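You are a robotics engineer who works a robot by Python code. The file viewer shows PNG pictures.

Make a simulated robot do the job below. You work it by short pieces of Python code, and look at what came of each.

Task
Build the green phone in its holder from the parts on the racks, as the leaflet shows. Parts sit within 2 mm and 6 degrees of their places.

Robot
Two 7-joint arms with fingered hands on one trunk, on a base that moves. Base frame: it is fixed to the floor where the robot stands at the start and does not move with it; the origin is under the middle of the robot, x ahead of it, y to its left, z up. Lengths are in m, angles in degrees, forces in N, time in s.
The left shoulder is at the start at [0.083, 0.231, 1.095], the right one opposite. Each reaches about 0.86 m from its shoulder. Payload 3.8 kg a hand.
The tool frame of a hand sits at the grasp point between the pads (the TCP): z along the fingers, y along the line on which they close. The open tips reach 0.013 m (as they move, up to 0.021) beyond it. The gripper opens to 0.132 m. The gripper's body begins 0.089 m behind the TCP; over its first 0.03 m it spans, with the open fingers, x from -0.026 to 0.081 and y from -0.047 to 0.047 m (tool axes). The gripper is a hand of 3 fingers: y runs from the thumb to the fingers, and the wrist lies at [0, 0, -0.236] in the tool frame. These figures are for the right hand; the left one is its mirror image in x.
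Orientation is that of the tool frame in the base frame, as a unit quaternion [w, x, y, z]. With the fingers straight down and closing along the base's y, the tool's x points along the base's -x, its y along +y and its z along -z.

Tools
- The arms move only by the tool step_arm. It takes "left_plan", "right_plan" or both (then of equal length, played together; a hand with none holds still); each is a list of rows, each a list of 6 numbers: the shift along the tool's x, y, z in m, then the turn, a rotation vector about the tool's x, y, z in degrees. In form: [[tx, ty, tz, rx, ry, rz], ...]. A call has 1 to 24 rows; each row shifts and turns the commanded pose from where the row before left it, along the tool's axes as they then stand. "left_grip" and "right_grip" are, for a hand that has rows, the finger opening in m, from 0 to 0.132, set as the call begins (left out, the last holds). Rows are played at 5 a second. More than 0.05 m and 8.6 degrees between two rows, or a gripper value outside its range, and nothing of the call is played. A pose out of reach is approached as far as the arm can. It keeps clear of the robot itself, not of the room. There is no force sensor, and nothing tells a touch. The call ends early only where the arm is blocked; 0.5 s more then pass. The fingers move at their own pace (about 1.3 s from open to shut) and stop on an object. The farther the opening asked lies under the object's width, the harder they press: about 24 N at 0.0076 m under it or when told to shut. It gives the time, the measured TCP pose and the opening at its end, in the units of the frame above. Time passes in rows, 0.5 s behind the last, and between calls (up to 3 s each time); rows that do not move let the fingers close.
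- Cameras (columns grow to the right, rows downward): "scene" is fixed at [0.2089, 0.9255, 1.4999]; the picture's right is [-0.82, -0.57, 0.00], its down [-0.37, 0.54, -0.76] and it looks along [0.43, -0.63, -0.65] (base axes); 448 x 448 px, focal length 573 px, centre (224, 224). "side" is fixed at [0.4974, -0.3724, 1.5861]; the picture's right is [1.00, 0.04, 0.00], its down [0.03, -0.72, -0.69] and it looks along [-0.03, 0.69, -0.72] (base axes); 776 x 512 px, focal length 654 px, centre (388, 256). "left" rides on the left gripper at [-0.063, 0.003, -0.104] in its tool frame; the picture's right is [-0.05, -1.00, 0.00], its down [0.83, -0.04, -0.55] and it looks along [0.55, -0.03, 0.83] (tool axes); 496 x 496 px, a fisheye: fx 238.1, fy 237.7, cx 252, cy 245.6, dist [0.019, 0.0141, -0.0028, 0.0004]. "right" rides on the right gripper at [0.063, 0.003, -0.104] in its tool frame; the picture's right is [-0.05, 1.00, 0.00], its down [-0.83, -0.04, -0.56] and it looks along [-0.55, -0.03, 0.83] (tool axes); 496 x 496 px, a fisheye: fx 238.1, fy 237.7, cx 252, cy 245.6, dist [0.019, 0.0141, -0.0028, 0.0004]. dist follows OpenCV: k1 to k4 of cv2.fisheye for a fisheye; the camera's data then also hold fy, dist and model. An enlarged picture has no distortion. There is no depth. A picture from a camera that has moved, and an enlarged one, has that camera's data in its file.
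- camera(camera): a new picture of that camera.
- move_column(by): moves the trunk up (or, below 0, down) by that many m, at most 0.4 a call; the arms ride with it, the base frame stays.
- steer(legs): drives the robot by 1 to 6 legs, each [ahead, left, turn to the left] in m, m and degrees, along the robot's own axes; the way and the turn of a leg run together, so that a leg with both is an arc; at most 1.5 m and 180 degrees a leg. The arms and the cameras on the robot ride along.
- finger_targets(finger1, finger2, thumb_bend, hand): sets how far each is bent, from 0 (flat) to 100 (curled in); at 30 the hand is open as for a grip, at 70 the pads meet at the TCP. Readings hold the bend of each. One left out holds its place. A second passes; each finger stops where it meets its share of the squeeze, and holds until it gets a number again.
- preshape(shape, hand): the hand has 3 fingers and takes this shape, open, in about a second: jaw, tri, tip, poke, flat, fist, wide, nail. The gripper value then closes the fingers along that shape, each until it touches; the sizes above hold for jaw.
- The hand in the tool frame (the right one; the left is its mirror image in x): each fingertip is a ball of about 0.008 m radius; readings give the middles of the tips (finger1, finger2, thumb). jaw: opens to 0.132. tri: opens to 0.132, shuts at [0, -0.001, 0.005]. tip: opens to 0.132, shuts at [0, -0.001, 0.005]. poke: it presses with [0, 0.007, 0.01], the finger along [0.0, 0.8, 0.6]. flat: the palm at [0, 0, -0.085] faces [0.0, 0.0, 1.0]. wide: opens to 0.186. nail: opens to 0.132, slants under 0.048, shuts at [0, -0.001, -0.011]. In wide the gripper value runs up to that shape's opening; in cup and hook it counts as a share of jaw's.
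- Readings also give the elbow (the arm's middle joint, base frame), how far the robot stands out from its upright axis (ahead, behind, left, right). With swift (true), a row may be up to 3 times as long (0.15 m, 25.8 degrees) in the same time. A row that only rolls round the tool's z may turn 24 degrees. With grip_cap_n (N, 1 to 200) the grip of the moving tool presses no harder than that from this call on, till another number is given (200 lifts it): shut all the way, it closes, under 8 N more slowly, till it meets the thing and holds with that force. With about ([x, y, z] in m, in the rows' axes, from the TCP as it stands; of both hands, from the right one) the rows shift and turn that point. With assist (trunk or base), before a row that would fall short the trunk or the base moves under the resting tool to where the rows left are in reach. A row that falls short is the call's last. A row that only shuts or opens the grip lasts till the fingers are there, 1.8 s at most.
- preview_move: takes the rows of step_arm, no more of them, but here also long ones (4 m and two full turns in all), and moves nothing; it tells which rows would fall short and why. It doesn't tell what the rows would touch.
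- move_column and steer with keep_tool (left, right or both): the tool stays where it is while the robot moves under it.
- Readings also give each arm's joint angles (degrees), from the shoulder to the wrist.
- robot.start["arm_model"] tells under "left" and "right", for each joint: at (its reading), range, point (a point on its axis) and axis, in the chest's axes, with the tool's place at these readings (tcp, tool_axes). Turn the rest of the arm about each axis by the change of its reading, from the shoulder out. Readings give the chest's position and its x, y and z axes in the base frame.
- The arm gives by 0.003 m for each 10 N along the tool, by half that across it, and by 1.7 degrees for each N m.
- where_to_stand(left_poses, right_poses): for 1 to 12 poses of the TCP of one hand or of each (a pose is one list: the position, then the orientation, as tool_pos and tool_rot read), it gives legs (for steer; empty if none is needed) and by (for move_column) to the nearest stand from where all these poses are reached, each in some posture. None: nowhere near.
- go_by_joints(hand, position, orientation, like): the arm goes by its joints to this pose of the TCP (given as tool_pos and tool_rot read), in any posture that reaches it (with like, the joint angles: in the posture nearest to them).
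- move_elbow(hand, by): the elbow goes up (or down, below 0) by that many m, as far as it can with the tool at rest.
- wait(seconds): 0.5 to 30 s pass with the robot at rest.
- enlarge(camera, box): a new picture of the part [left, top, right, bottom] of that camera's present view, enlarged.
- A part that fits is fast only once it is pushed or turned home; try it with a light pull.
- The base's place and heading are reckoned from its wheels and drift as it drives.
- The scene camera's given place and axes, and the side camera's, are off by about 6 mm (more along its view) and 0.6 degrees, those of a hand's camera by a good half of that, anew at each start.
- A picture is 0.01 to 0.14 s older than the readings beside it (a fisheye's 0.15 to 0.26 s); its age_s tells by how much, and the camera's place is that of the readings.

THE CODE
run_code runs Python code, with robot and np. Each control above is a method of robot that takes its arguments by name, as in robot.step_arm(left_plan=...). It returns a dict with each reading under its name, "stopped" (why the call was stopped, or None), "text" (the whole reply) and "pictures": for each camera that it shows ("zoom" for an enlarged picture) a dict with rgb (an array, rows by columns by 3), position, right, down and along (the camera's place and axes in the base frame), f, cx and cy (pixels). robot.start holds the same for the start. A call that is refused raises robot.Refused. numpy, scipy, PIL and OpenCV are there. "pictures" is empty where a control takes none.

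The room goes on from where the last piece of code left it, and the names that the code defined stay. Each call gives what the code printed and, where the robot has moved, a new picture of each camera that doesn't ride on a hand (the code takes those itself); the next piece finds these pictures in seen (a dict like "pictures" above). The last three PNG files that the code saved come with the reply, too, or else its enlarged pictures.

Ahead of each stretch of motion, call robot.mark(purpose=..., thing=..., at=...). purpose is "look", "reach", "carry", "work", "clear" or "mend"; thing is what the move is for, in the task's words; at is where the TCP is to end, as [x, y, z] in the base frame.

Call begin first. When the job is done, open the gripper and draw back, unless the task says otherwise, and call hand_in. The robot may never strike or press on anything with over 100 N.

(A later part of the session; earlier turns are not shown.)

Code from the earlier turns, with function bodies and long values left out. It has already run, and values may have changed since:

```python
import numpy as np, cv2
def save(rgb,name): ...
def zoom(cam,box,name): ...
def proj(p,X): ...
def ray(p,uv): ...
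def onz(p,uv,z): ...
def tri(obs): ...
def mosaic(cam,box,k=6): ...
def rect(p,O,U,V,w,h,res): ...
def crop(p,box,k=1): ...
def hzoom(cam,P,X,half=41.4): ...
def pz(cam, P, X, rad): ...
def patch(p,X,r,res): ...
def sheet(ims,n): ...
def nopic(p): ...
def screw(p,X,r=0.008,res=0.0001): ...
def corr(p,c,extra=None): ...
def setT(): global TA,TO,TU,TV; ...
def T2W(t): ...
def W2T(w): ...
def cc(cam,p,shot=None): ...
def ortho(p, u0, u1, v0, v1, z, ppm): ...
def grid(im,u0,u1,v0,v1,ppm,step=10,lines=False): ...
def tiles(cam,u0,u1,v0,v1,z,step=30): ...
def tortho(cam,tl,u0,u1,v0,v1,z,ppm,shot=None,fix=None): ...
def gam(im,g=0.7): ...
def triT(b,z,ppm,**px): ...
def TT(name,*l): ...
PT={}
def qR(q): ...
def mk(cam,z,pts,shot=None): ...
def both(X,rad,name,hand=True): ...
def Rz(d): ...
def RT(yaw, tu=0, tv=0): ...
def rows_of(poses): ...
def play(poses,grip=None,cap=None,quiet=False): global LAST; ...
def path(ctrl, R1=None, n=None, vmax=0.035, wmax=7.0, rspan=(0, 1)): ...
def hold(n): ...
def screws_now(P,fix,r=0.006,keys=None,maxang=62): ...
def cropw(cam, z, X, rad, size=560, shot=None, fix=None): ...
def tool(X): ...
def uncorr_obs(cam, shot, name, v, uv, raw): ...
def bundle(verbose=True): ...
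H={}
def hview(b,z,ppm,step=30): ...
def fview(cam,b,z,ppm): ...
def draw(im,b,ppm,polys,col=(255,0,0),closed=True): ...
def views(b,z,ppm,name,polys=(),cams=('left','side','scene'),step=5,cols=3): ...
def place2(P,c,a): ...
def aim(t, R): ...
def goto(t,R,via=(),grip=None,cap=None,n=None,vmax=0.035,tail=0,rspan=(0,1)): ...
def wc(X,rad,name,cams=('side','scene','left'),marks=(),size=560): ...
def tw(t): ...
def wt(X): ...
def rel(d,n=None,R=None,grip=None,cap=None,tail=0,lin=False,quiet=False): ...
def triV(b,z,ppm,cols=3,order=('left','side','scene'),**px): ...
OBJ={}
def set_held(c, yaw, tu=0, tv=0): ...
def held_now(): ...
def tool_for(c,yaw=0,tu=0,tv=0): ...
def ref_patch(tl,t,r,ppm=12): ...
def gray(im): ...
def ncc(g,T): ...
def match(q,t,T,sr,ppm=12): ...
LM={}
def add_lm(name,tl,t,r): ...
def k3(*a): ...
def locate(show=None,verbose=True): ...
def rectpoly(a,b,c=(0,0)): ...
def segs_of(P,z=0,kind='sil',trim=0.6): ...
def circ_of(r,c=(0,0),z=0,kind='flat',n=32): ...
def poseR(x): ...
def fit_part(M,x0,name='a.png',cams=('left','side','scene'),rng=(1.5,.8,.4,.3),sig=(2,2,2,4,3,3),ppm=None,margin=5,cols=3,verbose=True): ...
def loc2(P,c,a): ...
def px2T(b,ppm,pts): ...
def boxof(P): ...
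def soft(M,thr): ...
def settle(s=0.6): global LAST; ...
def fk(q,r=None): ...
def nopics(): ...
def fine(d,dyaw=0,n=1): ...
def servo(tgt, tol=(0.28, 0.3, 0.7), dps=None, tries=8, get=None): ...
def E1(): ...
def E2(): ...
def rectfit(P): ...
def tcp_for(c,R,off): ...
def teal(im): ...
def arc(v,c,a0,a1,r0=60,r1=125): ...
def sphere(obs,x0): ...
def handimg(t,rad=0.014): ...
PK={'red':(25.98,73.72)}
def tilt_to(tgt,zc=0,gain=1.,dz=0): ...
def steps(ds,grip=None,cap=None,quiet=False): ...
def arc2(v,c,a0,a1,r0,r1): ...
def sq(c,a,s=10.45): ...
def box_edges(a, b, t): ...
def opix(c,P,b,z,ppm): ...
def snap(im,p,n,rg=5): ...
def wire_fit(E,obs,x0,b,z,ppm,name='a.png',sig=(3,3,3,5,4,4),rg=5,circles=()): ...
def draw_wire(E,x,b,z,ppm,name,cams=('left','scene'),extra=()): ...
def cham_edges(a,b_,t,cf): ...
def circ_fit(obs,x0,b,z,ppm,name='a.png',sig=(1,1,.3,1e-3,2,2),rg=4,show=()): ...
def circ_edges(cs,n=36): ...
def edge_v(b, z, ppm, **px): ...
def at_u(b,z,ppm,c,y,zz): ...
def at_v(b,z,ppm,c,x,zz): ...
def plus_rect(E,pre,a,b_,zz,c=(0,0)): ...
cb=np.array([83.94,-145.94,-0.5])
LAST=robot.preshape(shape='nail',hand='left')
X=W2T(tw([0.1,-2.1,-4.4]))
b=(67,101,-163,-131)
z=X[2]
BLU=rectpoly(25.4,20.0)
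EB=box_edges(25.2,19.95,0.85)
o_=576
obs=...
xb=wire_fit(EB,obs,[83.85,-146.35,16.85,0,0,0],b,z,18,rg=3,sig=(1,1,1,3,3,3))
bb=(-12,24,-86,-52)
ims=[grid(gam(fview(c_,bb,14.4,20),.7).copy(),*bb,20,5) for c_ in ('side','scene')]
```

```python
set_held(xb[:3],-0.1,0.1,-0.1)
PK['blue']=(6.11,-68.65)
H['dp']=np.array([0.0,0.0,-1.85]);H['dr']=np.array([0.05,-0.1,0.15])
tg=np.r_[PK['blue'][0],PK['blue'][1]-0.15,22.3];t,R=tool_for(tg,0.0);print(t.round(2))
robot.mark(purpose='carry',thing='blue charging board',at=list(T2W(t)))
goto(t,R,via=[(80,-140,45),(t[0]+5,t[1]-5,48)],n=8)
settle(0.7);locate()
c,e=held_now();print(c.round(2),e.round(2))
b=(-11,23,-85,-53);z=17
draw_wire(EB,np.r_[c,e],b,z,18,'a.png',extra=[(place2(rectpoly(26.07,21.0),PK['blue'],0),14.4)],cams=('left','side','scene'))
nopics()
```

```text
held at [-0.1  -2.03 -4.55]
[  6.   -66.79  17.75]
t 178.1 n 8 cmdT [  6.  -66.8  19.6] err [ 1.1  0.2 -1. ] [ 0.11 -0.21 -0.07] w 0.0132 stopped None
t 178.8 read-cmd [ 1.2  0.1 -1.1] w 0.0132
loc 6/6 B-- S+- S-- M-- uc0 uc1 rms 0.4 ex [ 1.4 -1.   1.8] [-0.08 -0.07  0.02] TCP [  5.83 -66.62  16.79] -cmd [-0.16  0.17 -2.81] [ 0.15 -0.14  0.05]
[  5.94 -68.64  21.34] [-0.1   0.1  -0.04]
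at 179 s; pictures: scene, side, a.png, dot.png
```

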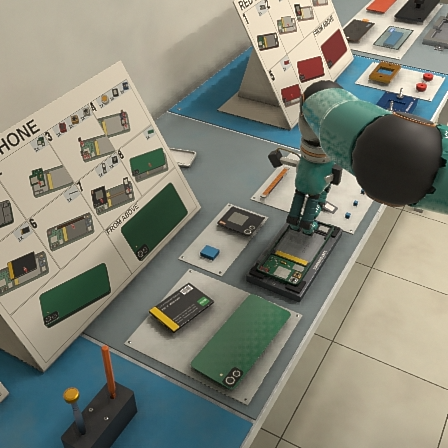

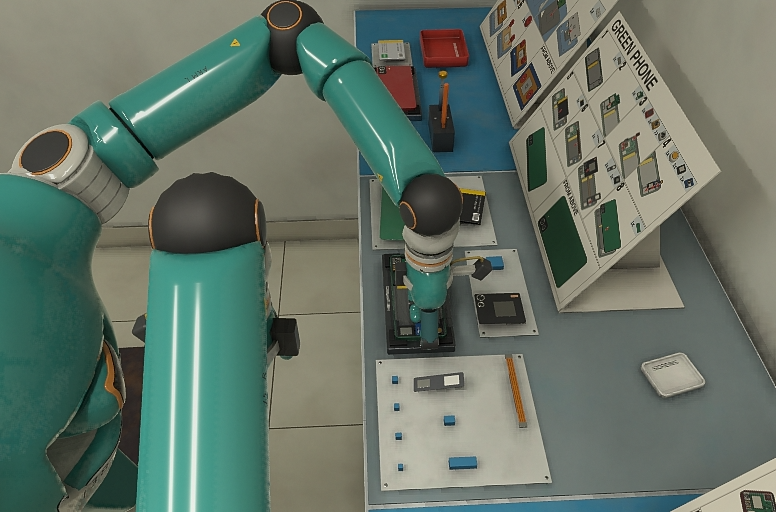

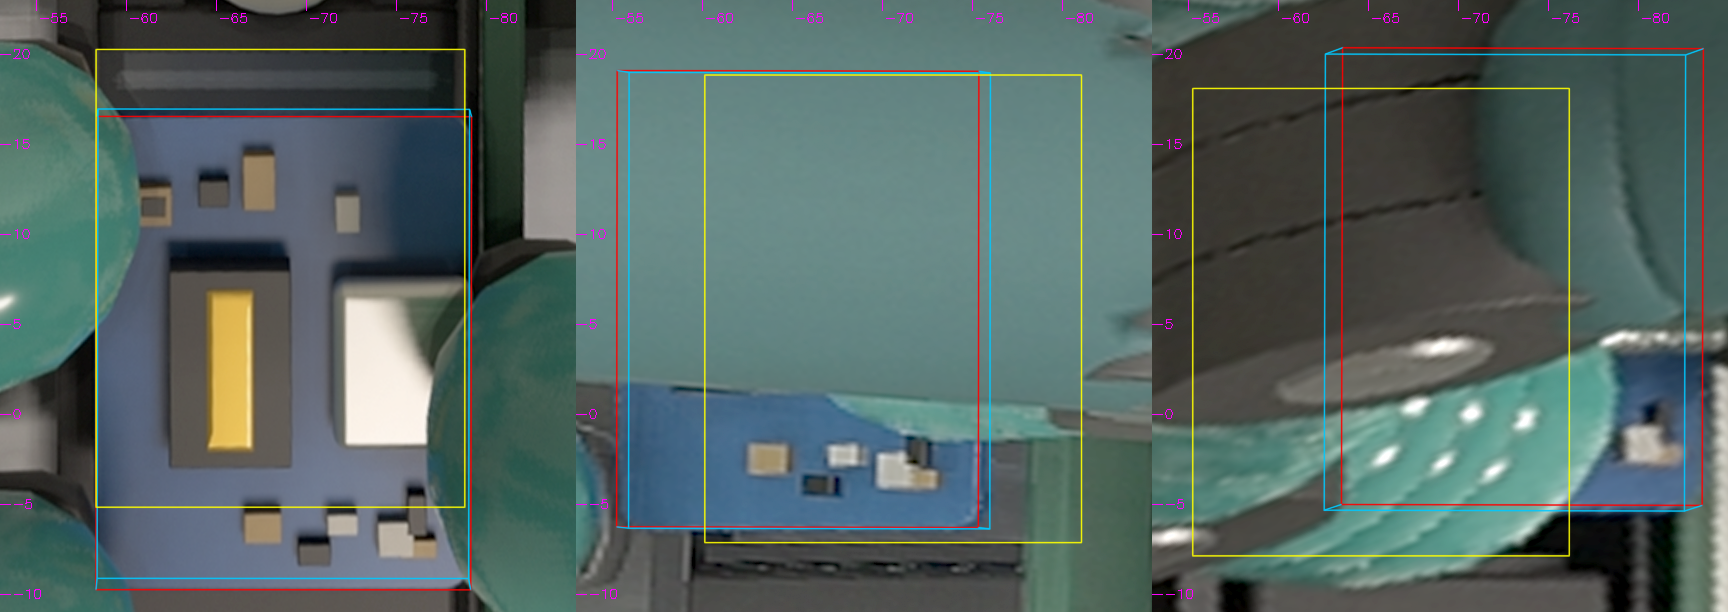

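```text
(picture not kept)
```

```python
robot.mark(purpose='clear',thing='blue charging board',at=list(H['p']))
play(hold(2),grip=0.022);settle(0.5);locate();OBJ.clear()
z=13.2
draw_wire(EB,[*PK['blue'],13.2,0,0,0],b,z,18,'a.png',cams=('left','side','scene'))
ims=[grid(gam(hview(b,z,18) if c_=='left' else fview(c_,b,z,18),.7).copy(),*b,18,5) for c_ in ('left','side','scene')];save(sheet(ims,3),'b.png')
nopics()
```

```text
t 180.0 n 2 cmdT [  6.  -66.8  19.6] err [ 1.2  0.  -1. ] [ 0.11 -0.21 -0.07] w 0.021 stopped None
t 180.5 read-cmd [ 1.2  0.  -1. ] w 0.021
loc 6/6 B-- S+- S-- M-- uc0 uc1 rms 0.4 ex [ 1.5 -1.   1.9] [-0.08 -0.07  0.02] TCP [  5.84 -66.67  16.84] -cmd [-0.16  0.12 -2.76] [ 0.15 -0.14  0.04]
at 181 s; pictures: scene, side, a.png, b.png, dot.png
```

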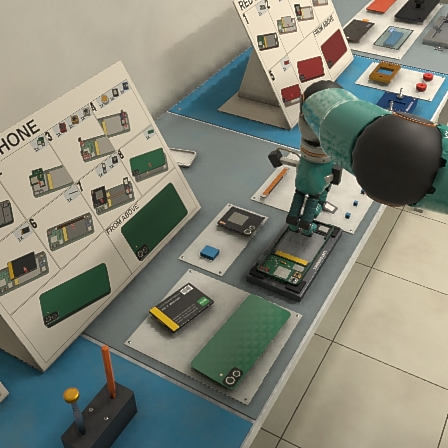

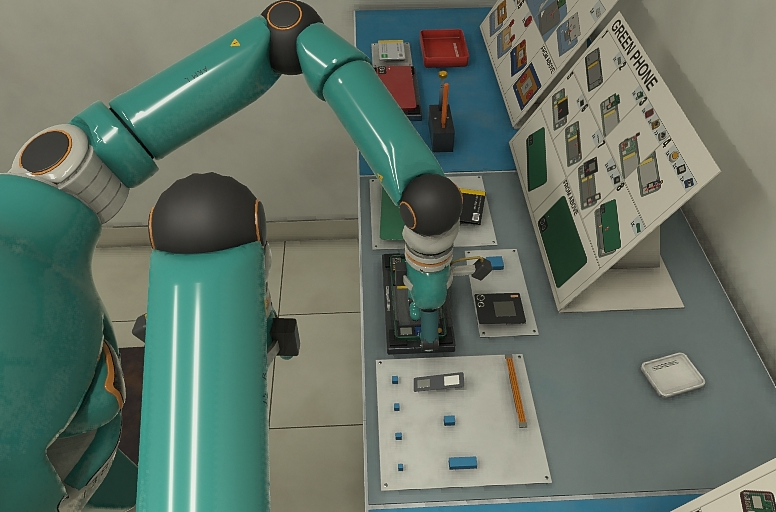

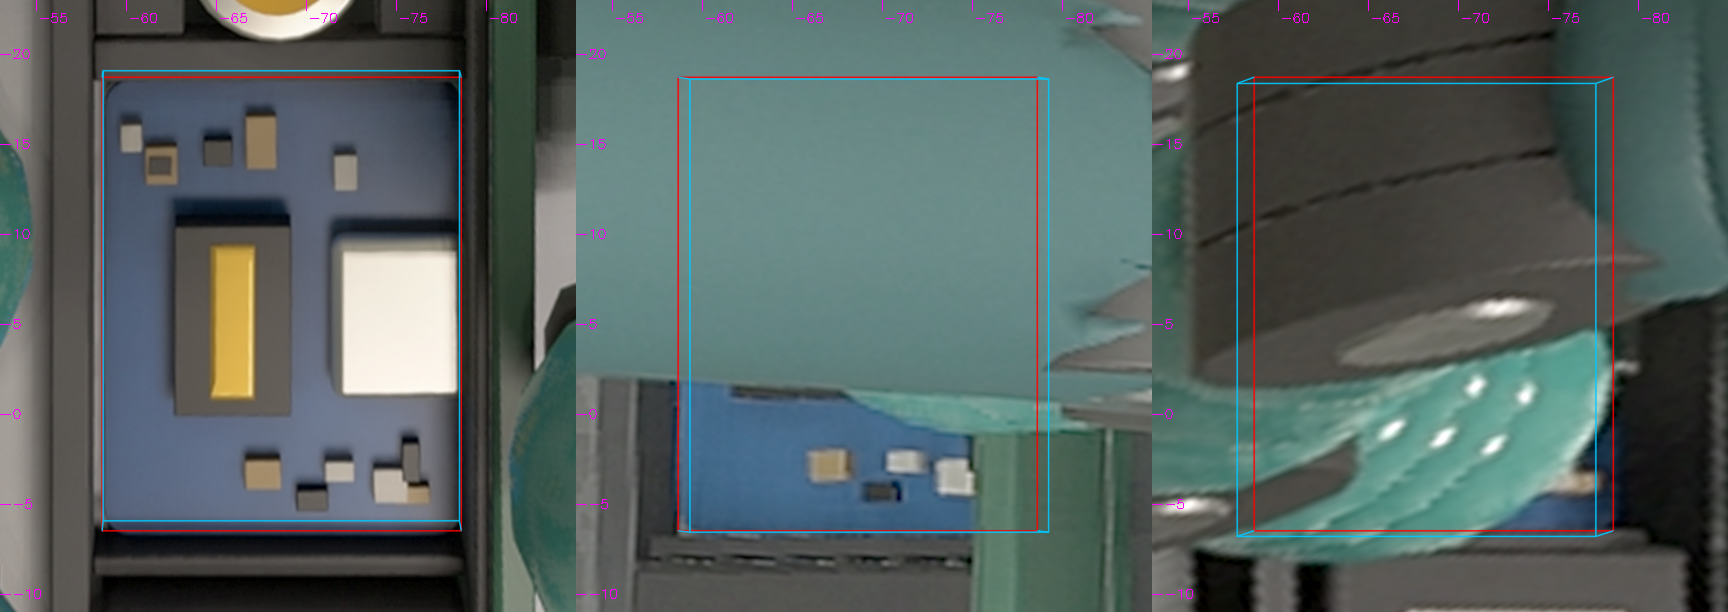

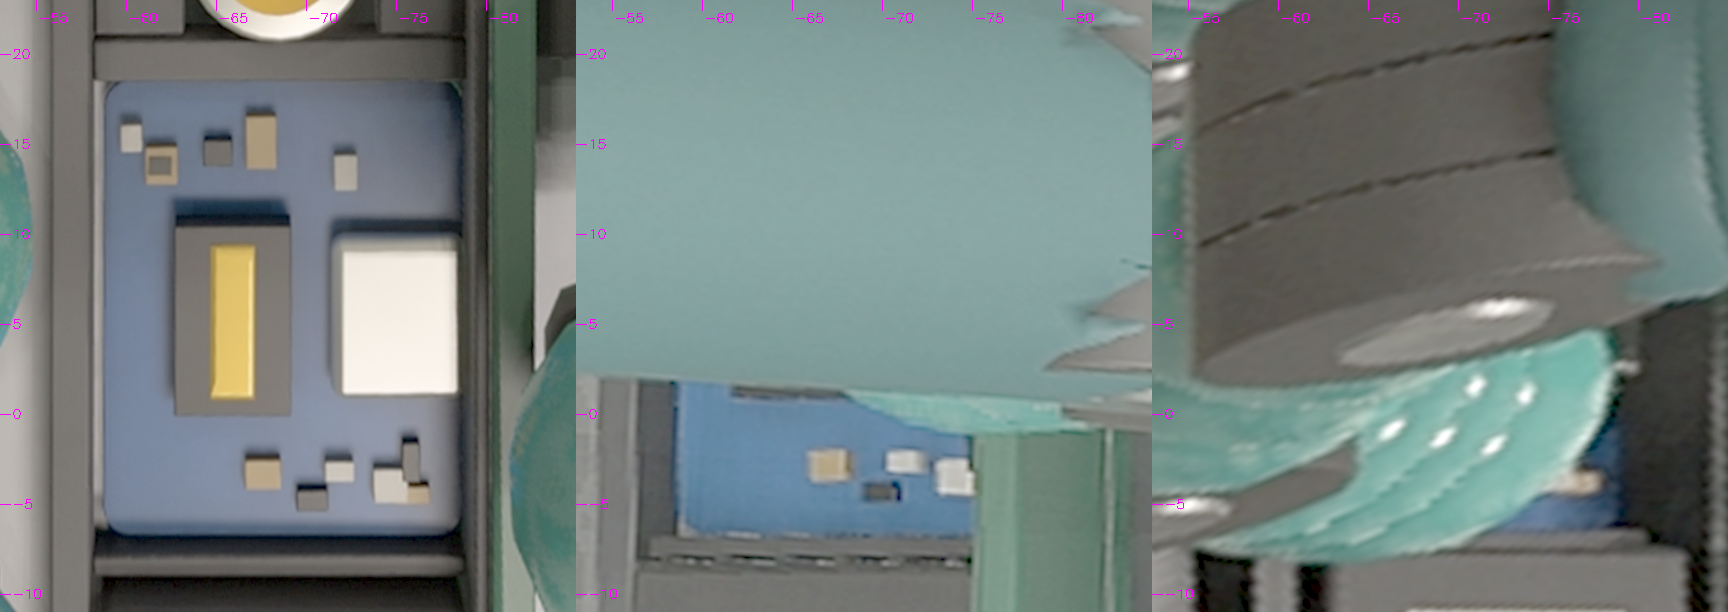

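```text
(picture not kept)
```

```python
b=(56,148,150,254);z=12.45
ims=views(b,z,8,'a.png',cams=('side','scene'),cols=2,step=10)
print(PT['bat'])
nopics()
```

```text
[[137.3453 223.7392  12.4488]
 [ 82.6663 237.9522  12.5784]
 [116.7634 159.6713  12.4588]
 [110.9128 180.5721  12.3591]]
at 181 s; pictures: a.png, dot.png
```

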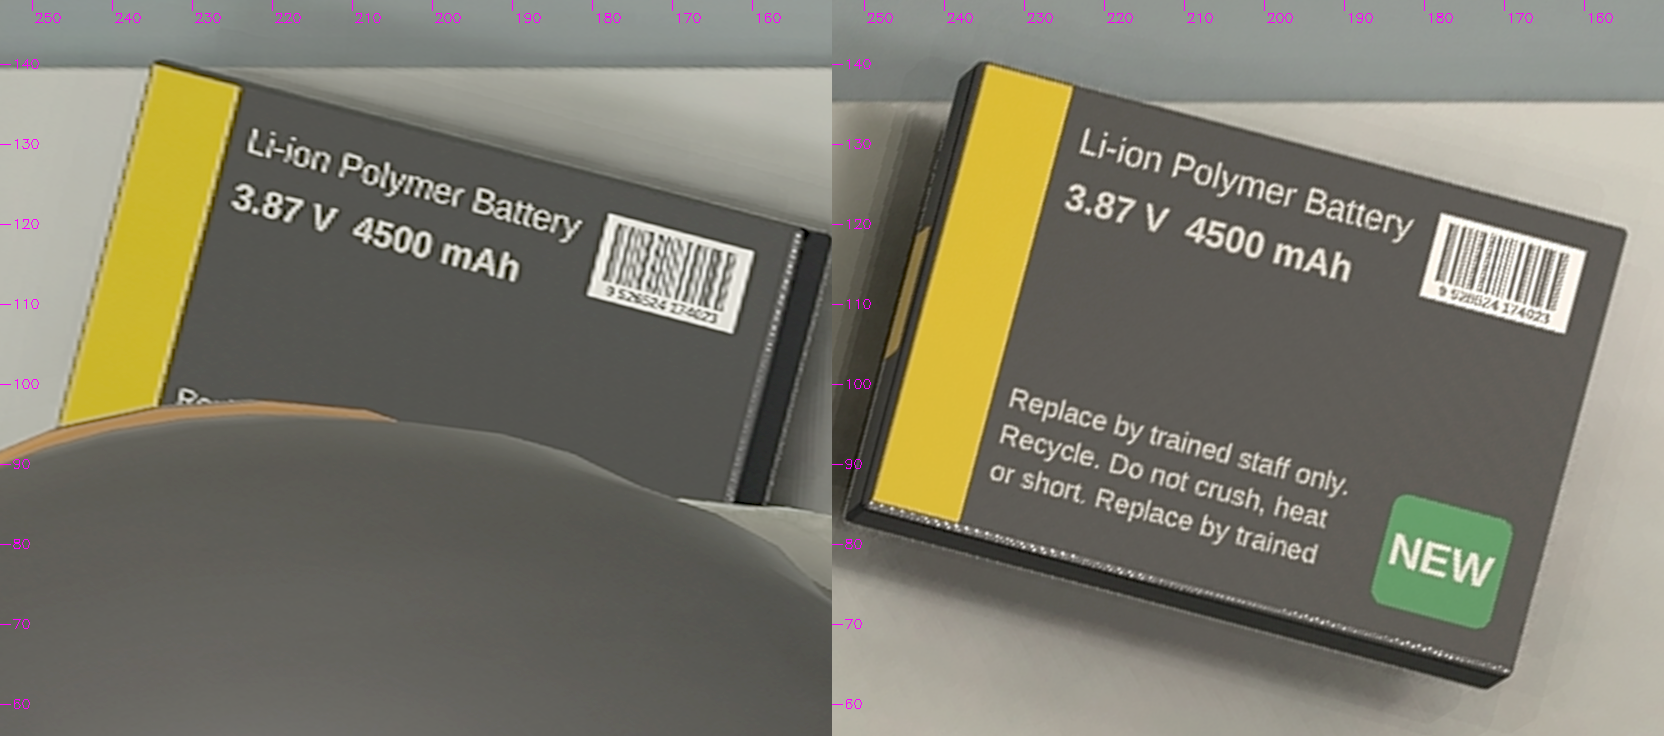

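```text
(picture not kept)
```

```python
def P2(x,y,b=b,ppm=8): return np.array([b[1]-(y+.5)/ppm,b[3]-(x+.5)/ppm])
o_=832
pts={'y++':(987,63),'y-+':(873,503),'y+-':(1073,86),'y--':(959,522),'bar0':(1440,213),'bar1':(1586,251),'bar2':(1565,333),'bar3':(1419,296)}
c0=np.array([102.2,201.8]);a0=-14.55
for k,(x,y) in pts.items():print(k,loc2(P2(x-o_,y)[None],c0,a0).round(2))
for W_,L_,cf in ((58.2,83.6,.7),(58.4,84,.8),(58.6,84.4,.9)):
    EBT=cham_edges(W_,L_,4.95,cf)
    obs={'scene':[('t+u',(1020-o_,72)),('t+u',(1300-o_,145)),('t+u',(1600-o_,222)),('t+v',(975-o_,110)),('t+v',(890-o_,440)),('t-v',(1615-o_,280)),('t-v',(1525-o_,620)),('s-u',(930-o_,527)),('s-u',(1480-o_,669)),('t-u',(930-o_,516))],
     'side':[('s+u',(200,70)),('s+u',(500,150)),('s+u',(780,221)),('t+v',(140,115)),('t+v',(75,370)),('s-v',(795,275)),('s-v',(745,470))]}
    xt=wire_fit(EBT,obs,[*c0,12.45,a0,0,0],b,z,8,rg=2,sig=(1,1,.05,3,.1,.1),name='a.png' if W_==58.4 else None)
nopics()
```

```text
y++ [[28.42 41.22]]
y-+ [[-28.4  41.2]]
y+- [[28.34 30.1 ]]
y-- [[-28.   30.2]]
bar0 [[ 24.49 -18.3 ]]
bar1 [[ 24.48 -37.15]]
bar2 [[ 13.9  -37.19]]
bar3 [[ 13.79 -18.36]]
fit [102.23 201.76  12.56 -14.54   0.07   0.09] sd [0.07 0.08 0.07 0.11 0.07 0.11] res [-2.3  0.9 -0.  -2.7 -3.9  4.   2.2  1.3  2.5  2.5 -0.7 -1.8 -2.6 -4.6 -0.3  0.7  1.9]
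fit [102.19 201.84  12.61 -14.57  -0.05   0.07] sd [0.07 0.05 0.06 0.11 0.07 0.1 ] res [-1.8  1.  -0.3 -1.1 -1.9  2.6  0.9  3.7  4.3  3.2 -1.3 -2.2 -2.8 -3.3  0.9 -0.2  0.9]
fit [102.11 201.91  12.71 -14.61  -0.14   0.06] sd [0.07 0.04 0.05 0.09 0.07 0.09] res [-1.6  1.1 -0.5  0.  -0.4  0.8 -0.   5.8  6.2  3.7 -1.6 -2.2 -2.6 -1.2  2.9 -1.   0.1]
at 181 s; pictures: a.png, dot.png
```

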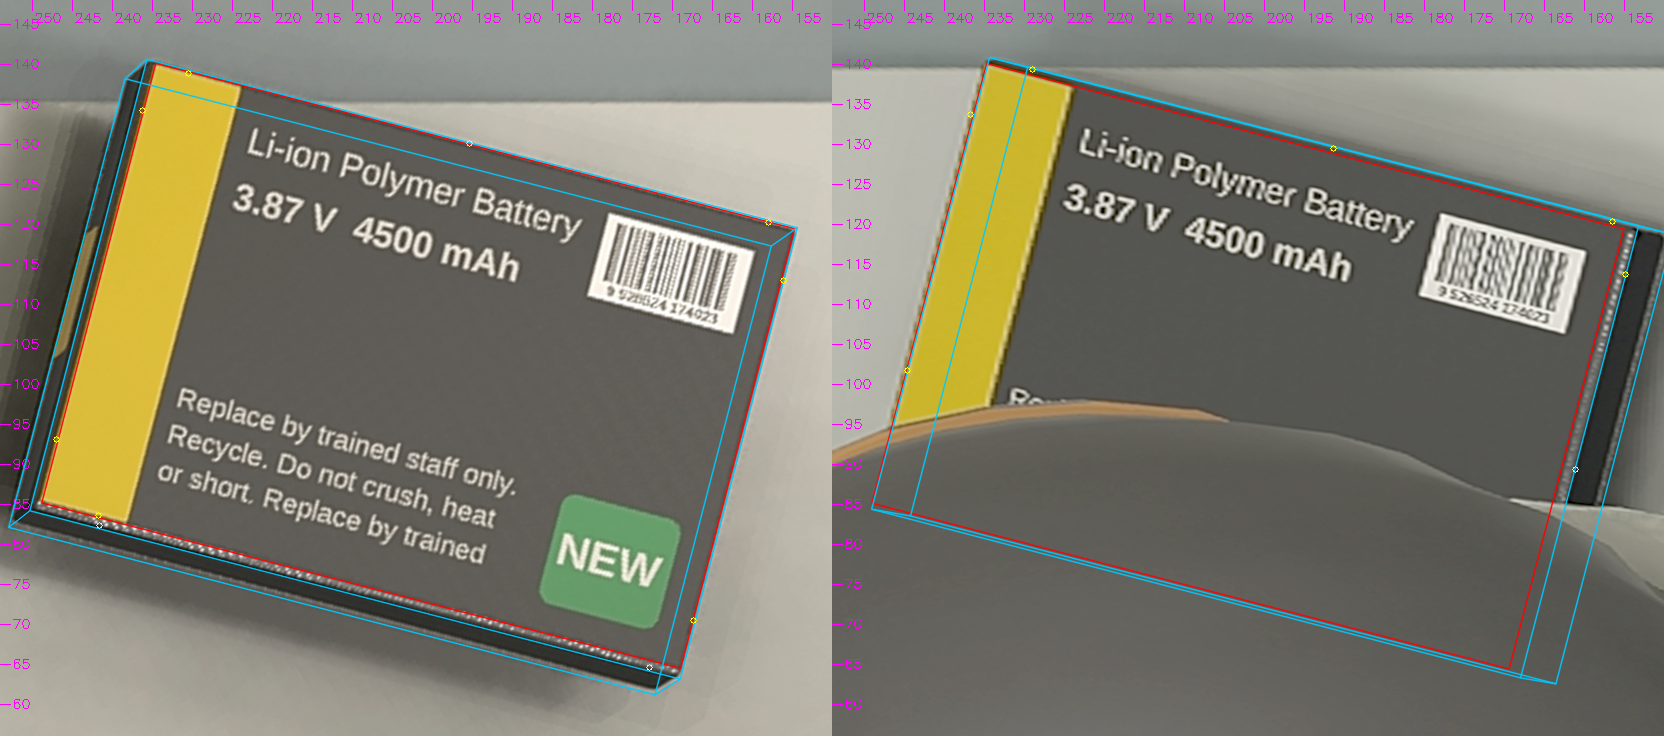

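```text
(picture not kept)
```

```python
H['dp']=np.array([0,0.8,-1.8]);H['dr']=np.array([0,0.0,0.1])
ct=np.array([102.2,201.8,12.45]);at=-14.55
Rt_=RT(at+90);tt=tcp_for(ct,Rt_,[0,-1.8,0]);tt[2]=17;print(tt.round(2))
robot.mark(purpose='reach',thing='battery',at=list(T2W(tt-[0,0,8])))
goto(tt,Rt_,via=[(6,-62,70),(tt[0]-8,tt[1]-20,80)],grip=0.061,rspan=(0.08,0.92),n=18)
settle(0.7);locate();print(LAST['left_fingertips'])
print('part in tool',wt(T2W(ct)))
o=wc(T2W(ct+[0,0,4]),0.05,'a.png')
nopics()
```

```text
[100.46 202.25  17.  ]
t 184.6 n 18 cmdT [100.5 201.5  18.8] err [ 0.4 -1.5  0.5] [0.   0.   0.13] w 0.0606 stopped None
t 185.3 read-cmd [ 0.3 -1.5  0.2] w 0.0606
loc 11/11 B++ B-+ M+- M++ H+ uc0 uc1 uc2 bt0 bc0 bc1 rms 0.3 ex [-0.5 -0.4  1.9] [ 0.06 -0.03 -0.02] TCP [ 99.35 200.86  16.63] -cmd [-1.11 -0.6  -2.17] [0.11 0.04 0.08]
[[-0.0117, 0.0383, -0.0015], [0.012, 0.0397, -0.0025], [-0.0004, -0.0403, -0.0031]]
part in tool [-1.6 -2.5  4.2]
at 185 s; pictures: scene, side, a.png, dot.png
```

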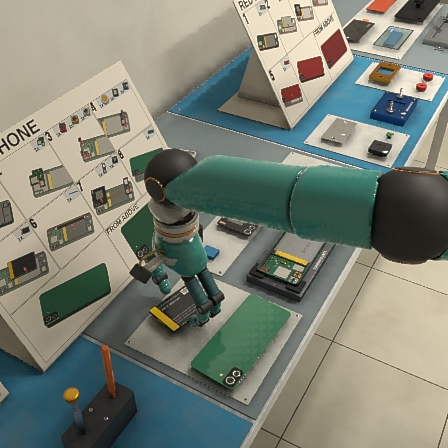

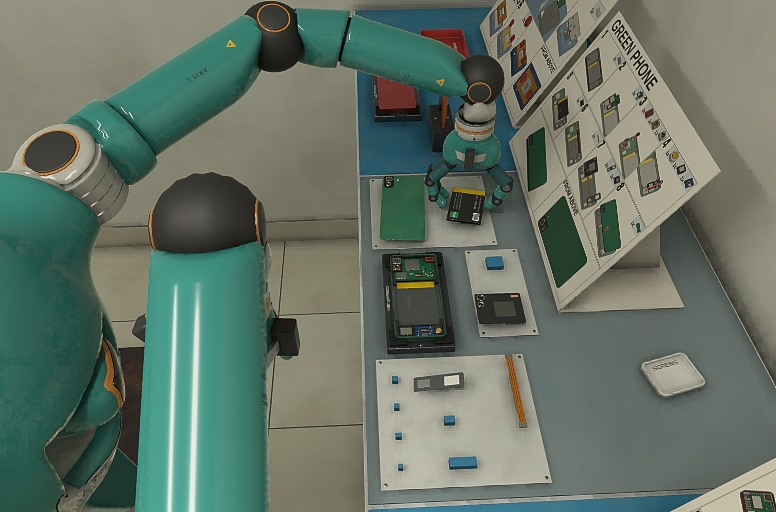

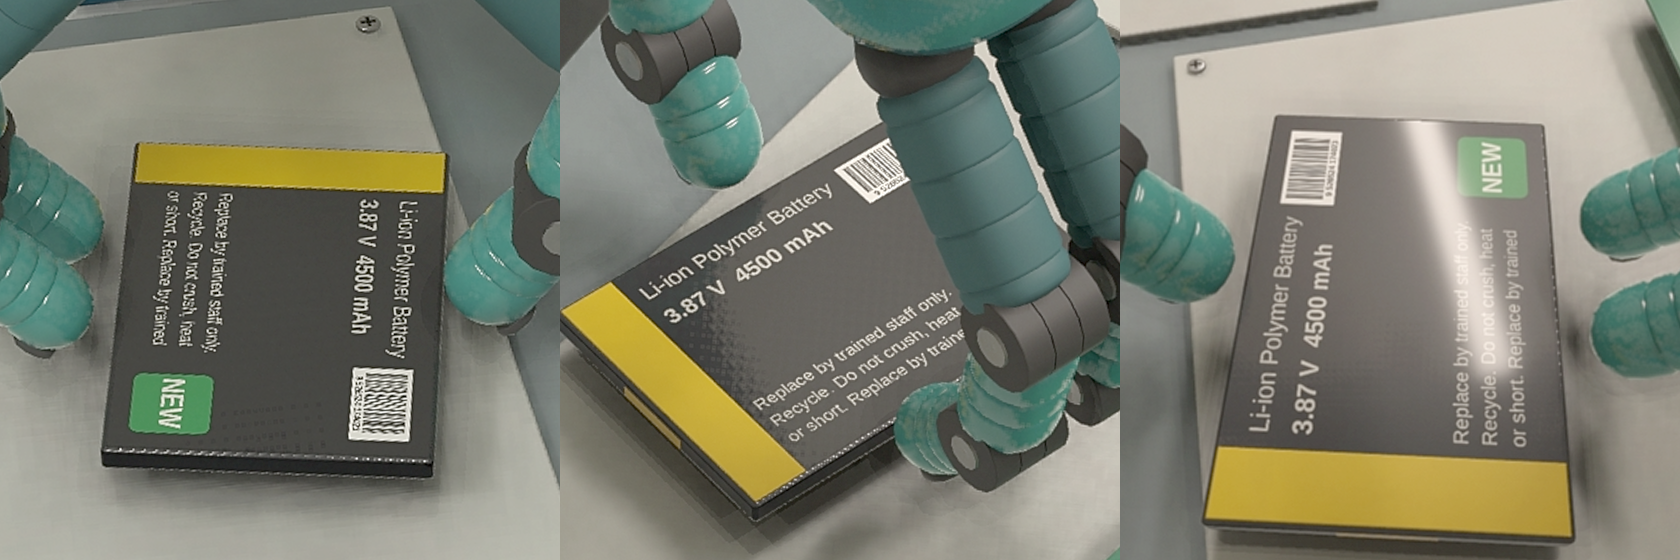

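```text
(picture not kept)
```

```python
rel((0.6,0.9,-2.0),n=3,grip=0.054)
settle(0.7);locate();print(LAST['left_fingertips'])
print('part in tool',wt(T2W(ct)))
o1=wc(tw([0,-32,-3]),0.014,None,cams=('side','scene','left'),size=420);o2=wc(tw([12,30,-3]),0.014,None,cams=('side','scene','left'),size=420)
save(np.vstack([o1['im'],o2['im']]),'a.png')
nopics()
```

```text
t 186.6 n 3 cmdT [101.1 202.4  16.8] err [ 0.6  1.2 -0.7] [-0.07  0.09  0.13] w 0.0544 stopped None
t 187.3 read-cmd [ 0.7  1.  -0.5] w 0.0538
loc 10/10 B++ B-+ M+- M++ H+ uc0 uc2 bt0 bc0 bc1 rms 0.3 ex [-1.2 -0.7  1.4] [ 0.06 -0.03  0.09] TCP [100.61 202.97  14.55] -cmd [-0.45  0.62 -2.25] [0.11 0.06 0.08]
[[-0.0128, 0.035, -0.0076], [0.0113, 0.0351, -0.0066], [-0.0002, -0.0362, -0.0081]]
part in tool [ 0.7 -1.8  2.1]
at 187 s; pictures: scene, side, a.png, dot.png
```

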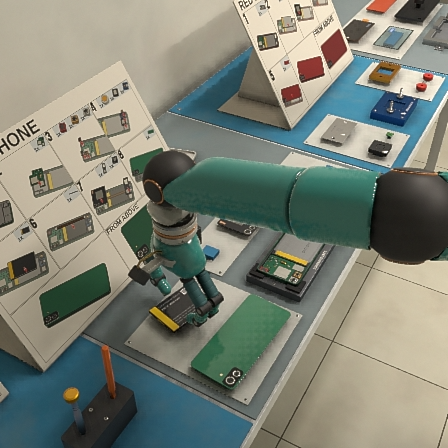

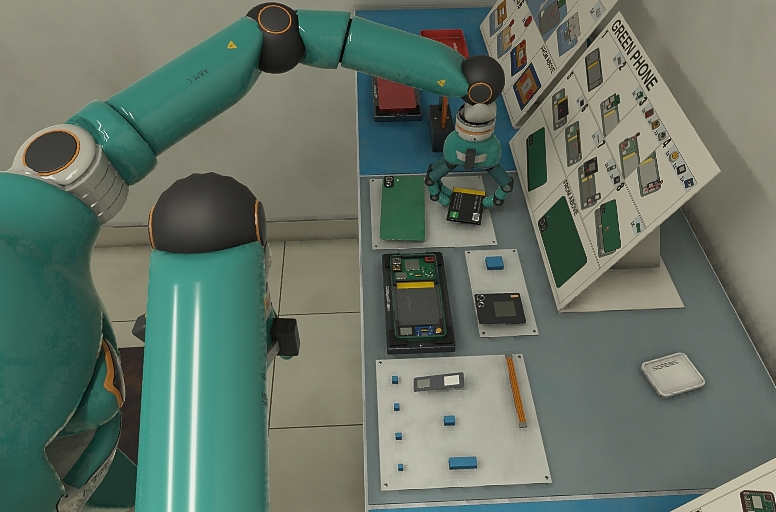

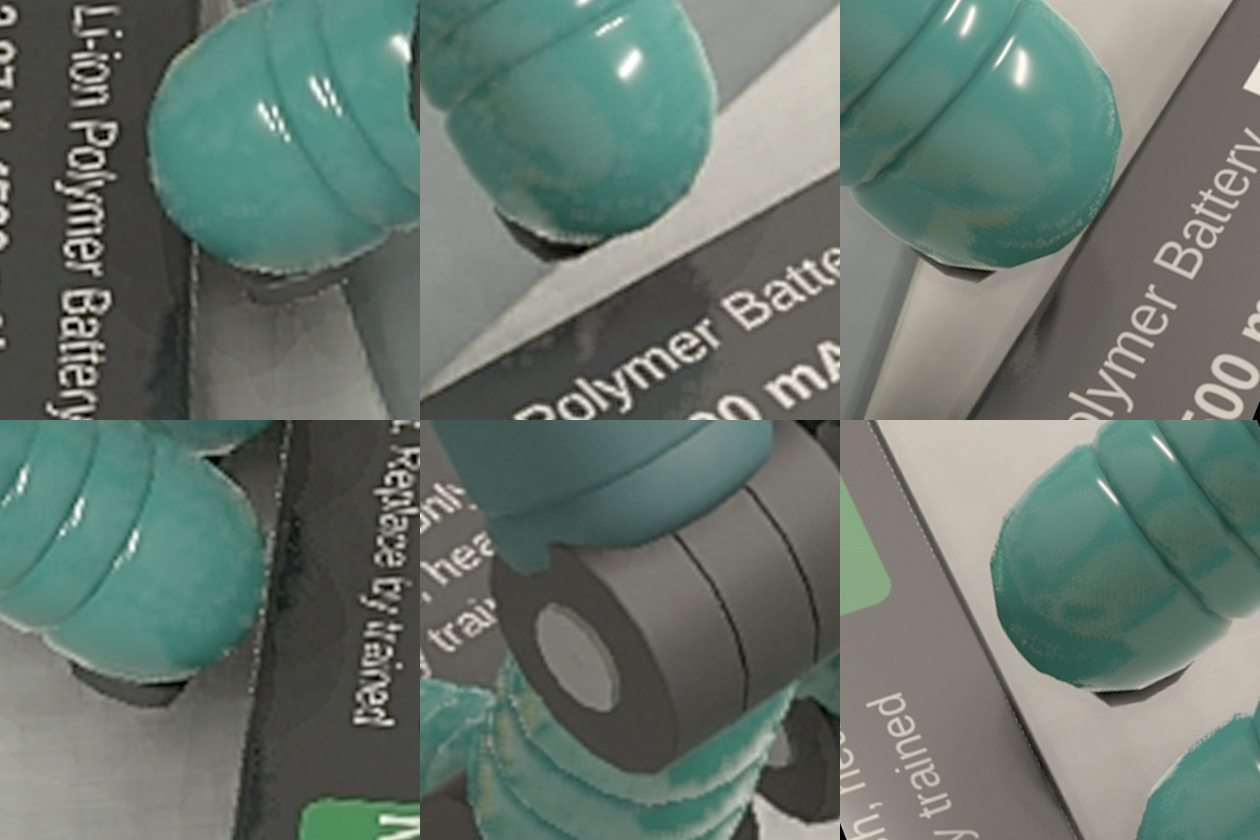

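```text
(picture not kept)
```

```python
rel((0.3,-0.2,-6.1),n=4)
settle(0.7);locate();print(LAST['left_fingertips'])
print('part in tool',wt(T2W(ct)))
o1=wc(tw([0,-31,-2]),0.012,None,cams=('side','scene','left'),size=420);o2=wc(tw([12,29,-2]),0.012,None,cams=('side','scene','left'),size=420)
save(np.vstack([o1['im'],o2['im']]),'a.png')
nopics()
```

```text
t 188.3 n 4 cmdT [101.4 202.2  10.7] err [0.9 0.3 0.9] [0.   0.   0.13] w 0.0538 stopped None
t 189.0 read-cmd [0.8 0.3 0.9] w 0.0538
loc 9/9 B++ B-+ M+- M++ H+ uc0 bt0 bc0 bc1 rms 0.3 ex [-1.   0.6  2. ] [ 0.01 -0.1  -0.03] TCP [100.73 203.02   9.62] -cmd [-0.63  0.87 -1.08] [0.1  0.01 0.08]
[[-0.0128, 0.035, -0.0076], [0.0113, 0.0351, -0.0066], [-0.0002, -0.0362, -0.0081]]
part in tool [ 0.8 -1.7 -2.8]
at 189 s; pictures: scene, side, a.png, dot.png
```

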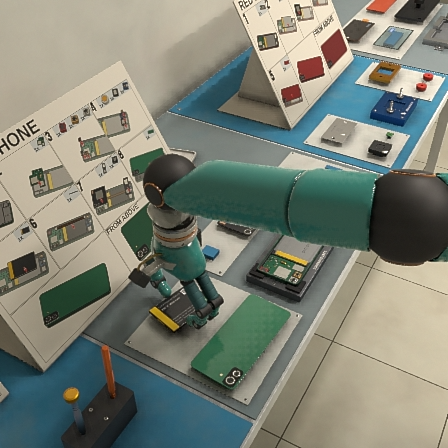

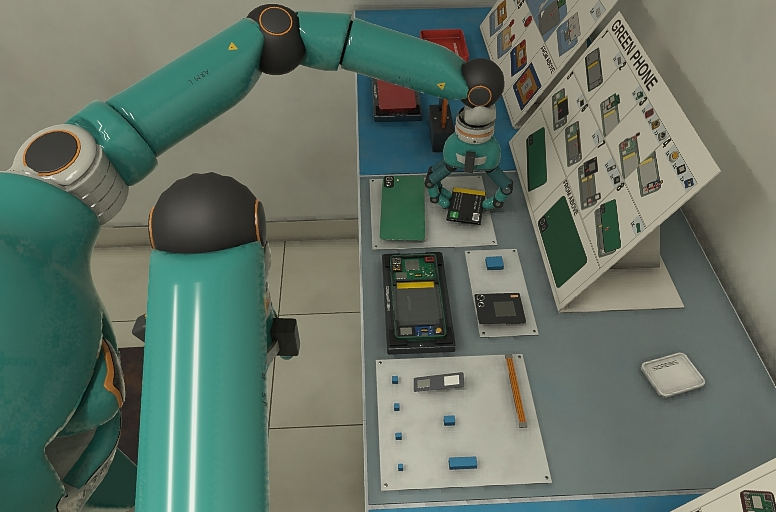

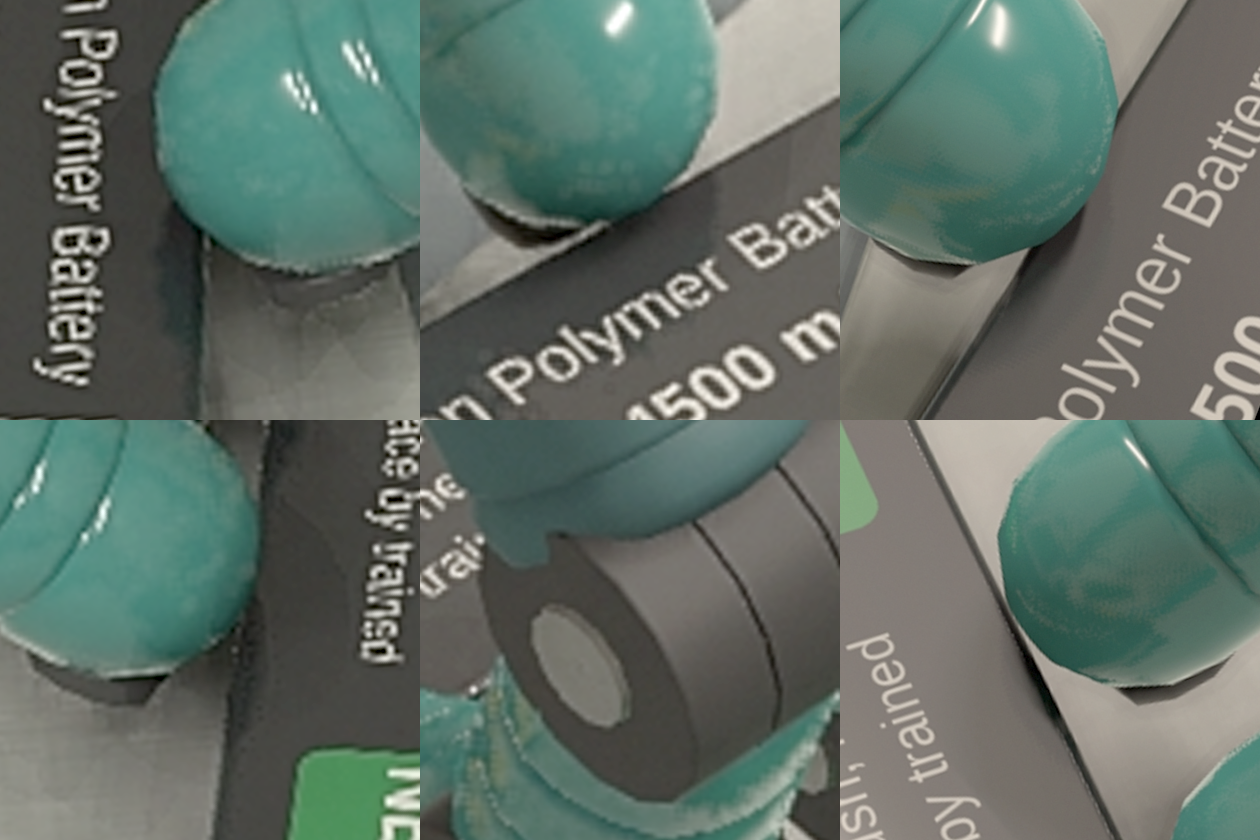

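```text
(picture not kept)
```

```python
rel((0,0,-0.9),n=1,quiet=True);settle(0.5);locate()
pt_=wt(T2W(ct));print('part in tool',pt_)
if -5.2<pt_[2]<-3.3:
    for k in ('bt0','bt1','bt2','bt3'):LM.pop(k,None)
    play(hold(1),grip=0.0,cap=7);settle(0.5);locate();print(LAST['left_fingertips'])
o1=wc(tw([0,-31,-2]),0.012,None,cams=('side','scene','left'),size=420);o2=wc(tw([12,29,-2]),0.012,None,cams=('side','scene','left'),size=420)
save(np.vstack([o1['im'],o2['im']]),'a.png')
nopics()
```

```text
t 190.1 read-cmd [ 0.1 -0.3  1.7] w 0.054
loc 7/8 B++ B-+ M+- M++ H+ bc0 bc1 rms 0.1 ex [-1.3 -0.8  2.1] [ 0.03 -0.07  0.06] TCP [ 99.89 202.55   8.81] -cmd [-1.47  0.4  -0.99] [0.09 0.02 0.09]
part in tool [ 0.1 -2.4 -3.6]
t 190.8 n 1 cmdT [101.4 202.2   9.8] err [ 0.3 -0.3  2.1] [0.   0.   0.13] w 0.0504 stopped None
t 191.3 read-cmd [-0.  -0.4  1.9] w 0.0499
loc 7/7 B++ B-+ M+- M++ H+ bc0 bc1 rms 0.1 ex [-1.1 -0.7  1.9] [ 0.03 -0.06  0.08] TCP [ 99.93 202.37   9.26] -cmd [-1.43  0.22 -0.54] [ 0.08 -0.01  0.07]
[[-0.012, 0.0323, -0.0098], [0.0114, 0.0322, -0.0104], [0.0002, -0.0338, -0.0088]]
at 191 s; pictures: scene, side, a.png, dot.png
```

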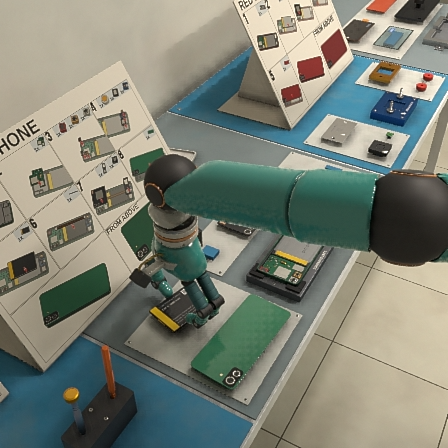

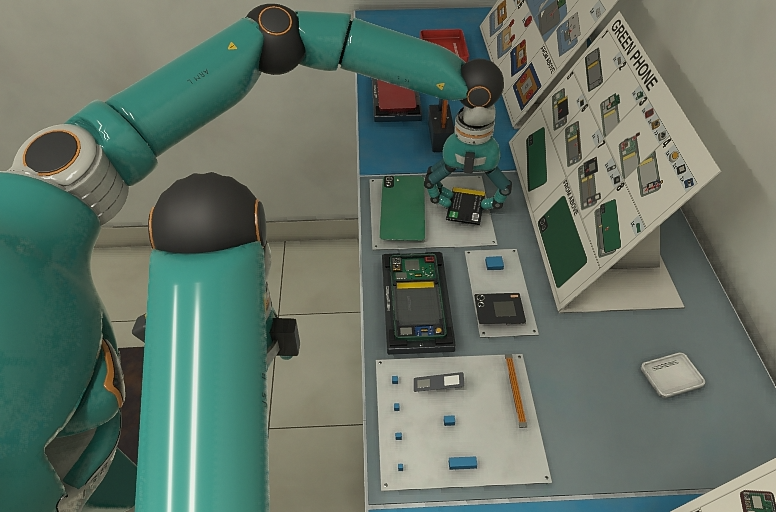

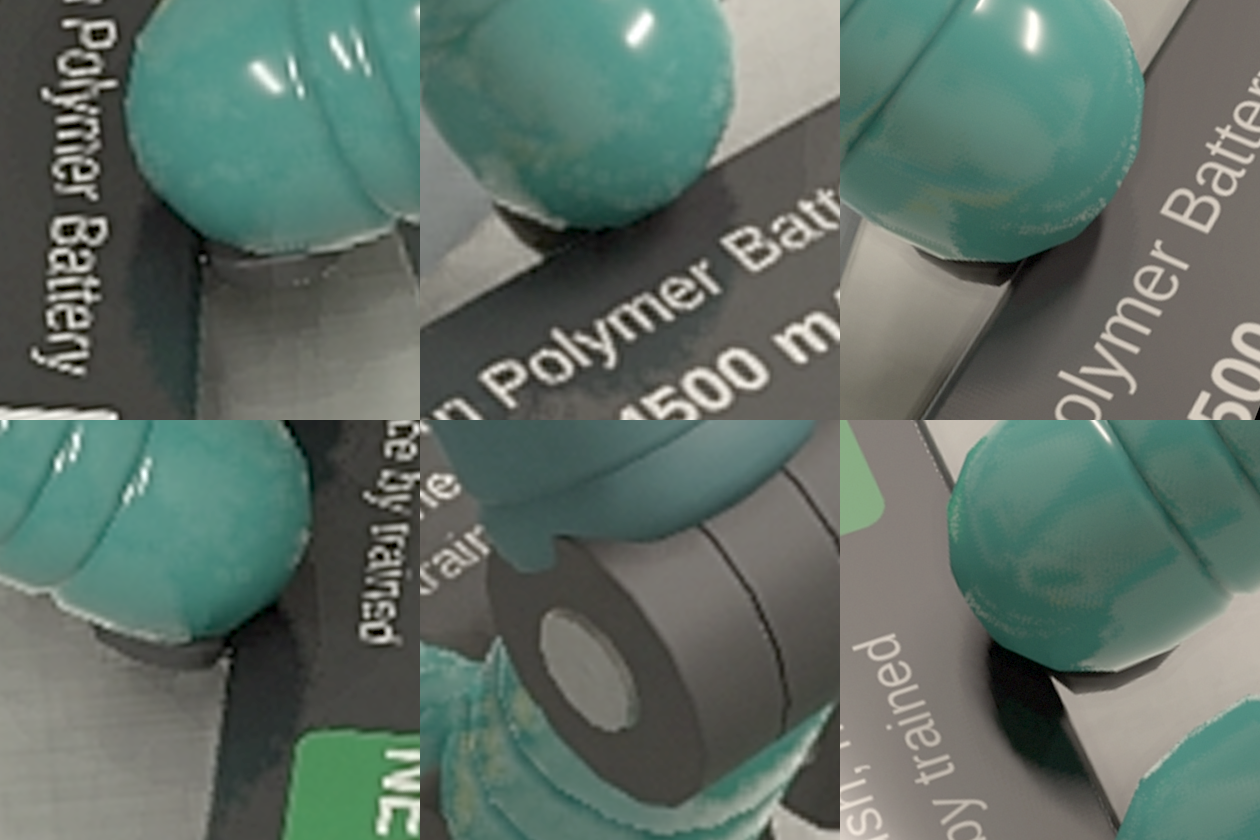

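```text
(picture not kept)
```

```python
robot.mark(purpose='carry',thing='battery',at=list(T2W([-2,-13.5,16])))
steps([(0,0,1.5),(0,0,3),(0,0,4)])
settle(0.6);locate();print(LAST['left_fingertips'])
X=W2T(tw([0.0,-2.2,-3.2]));print(X)
MBAT=np.r_[segs_of(rectpoly(56.7,11.05,(0,35.68)),kind='flat'),segs_of(rectpoly(10.65,18.85,(19.16,-27.75)),kind='flat'),segs_of(rectpoly(57.4,83.1),z=-.35)]
xt=fit_part(MBAT,[*X,at,0,0],name='a.png',sig=(2,2,2,3,3,3),rng=(1.2,.6,.4,.3),ppm=6,margin=3)
nopics()
```

```text
t 192.3 n 3 cmdT [101.4 202.2  18.3] err [-1.7  1.7  0.8] [-0.07  0.09  0.13] w 0.0497 stopped None
t 192.9 read-cmd [-1.6  1.8  0.6] w 0.0497
loc 10/10 B++ B-+ M+- M++ H+ uc0 uc1 uc2 bc0 bc1 rms 0.3 ex [-0.4 -1.   1.5] [-0.01 -0.07 -0.01] TCP [ 99.91 204.1   16.2 ] -cmd [-1.45  1.95 -2.1 ] [0.11 0.03 0.09]
[[-0.012, 0.0323, -0.0098], [0.0114, 0.0322, -0.0104], [0.0002, -0.0338, -0.0088]]
[102.0388 203.5379  19.4009]
fit [101.88 203.55  19.61 -14.89   0.04   1.7 ] ['left 145/180', 'side 102/169', 'scene 93/114']
at 193 s; pictures: scene, side, a.png, dot.png
```

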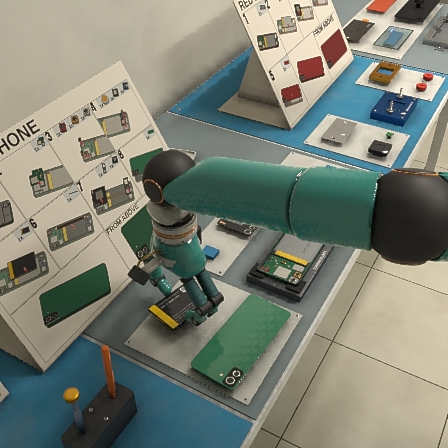

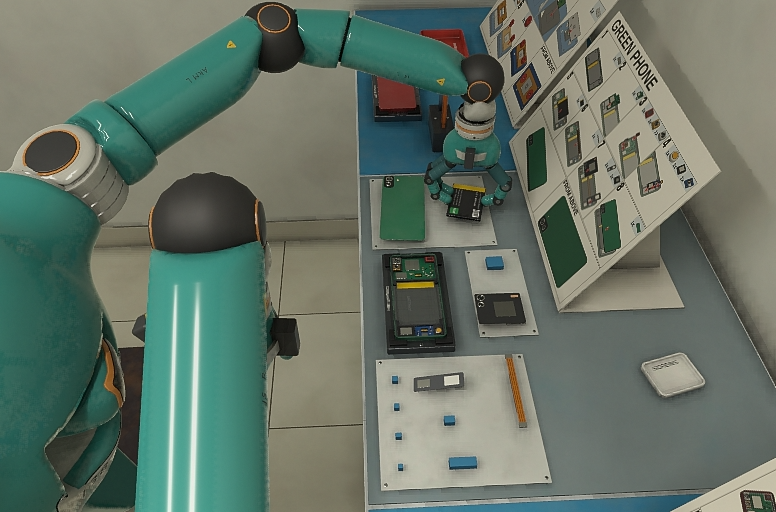

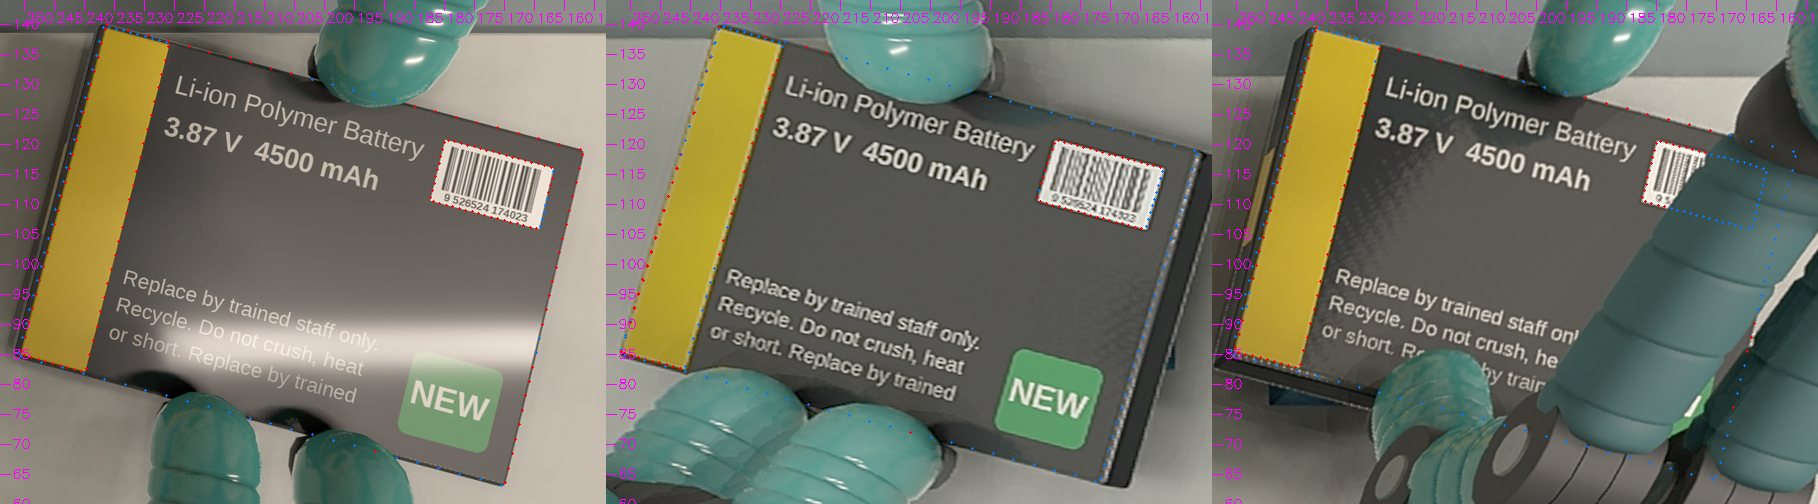

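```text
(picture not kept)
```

```python
def set_held_x(x):
    Ro=Rz(np.degrees(TA))@poseR(x);OBJ['c']=H['R'].T@(T2W(x[:3])-H['p']);OBJ['R']=H['R'].T@Ro;print('held at',(OBJ['c']*1e3).round(2))
set_held_x(xt);print(held_now())
bb=(-40,40,14,44)
ims=[grid(gam(fview(c_,bb,15.5,12),.75).copy(),*bb,12,5) for c_ in ('side','scene')]
bb2=(-40,40,-68,-38)
ims+=[grid(gam(fview(c_,bb2,15.5,12),.75).copy(),*bb2,12,5) for c_ in ('side','scene')]
save(sheet(ims,4),'b.png')
nopics()
```

```text
held at [ 0.03 -2.04 -3.41]
(array([101.8768, 203.5531,  19.6119]), array([-14.8885,   0.0433,   1.6976]))
at 193 s; pictures: b.png, dot.png
```

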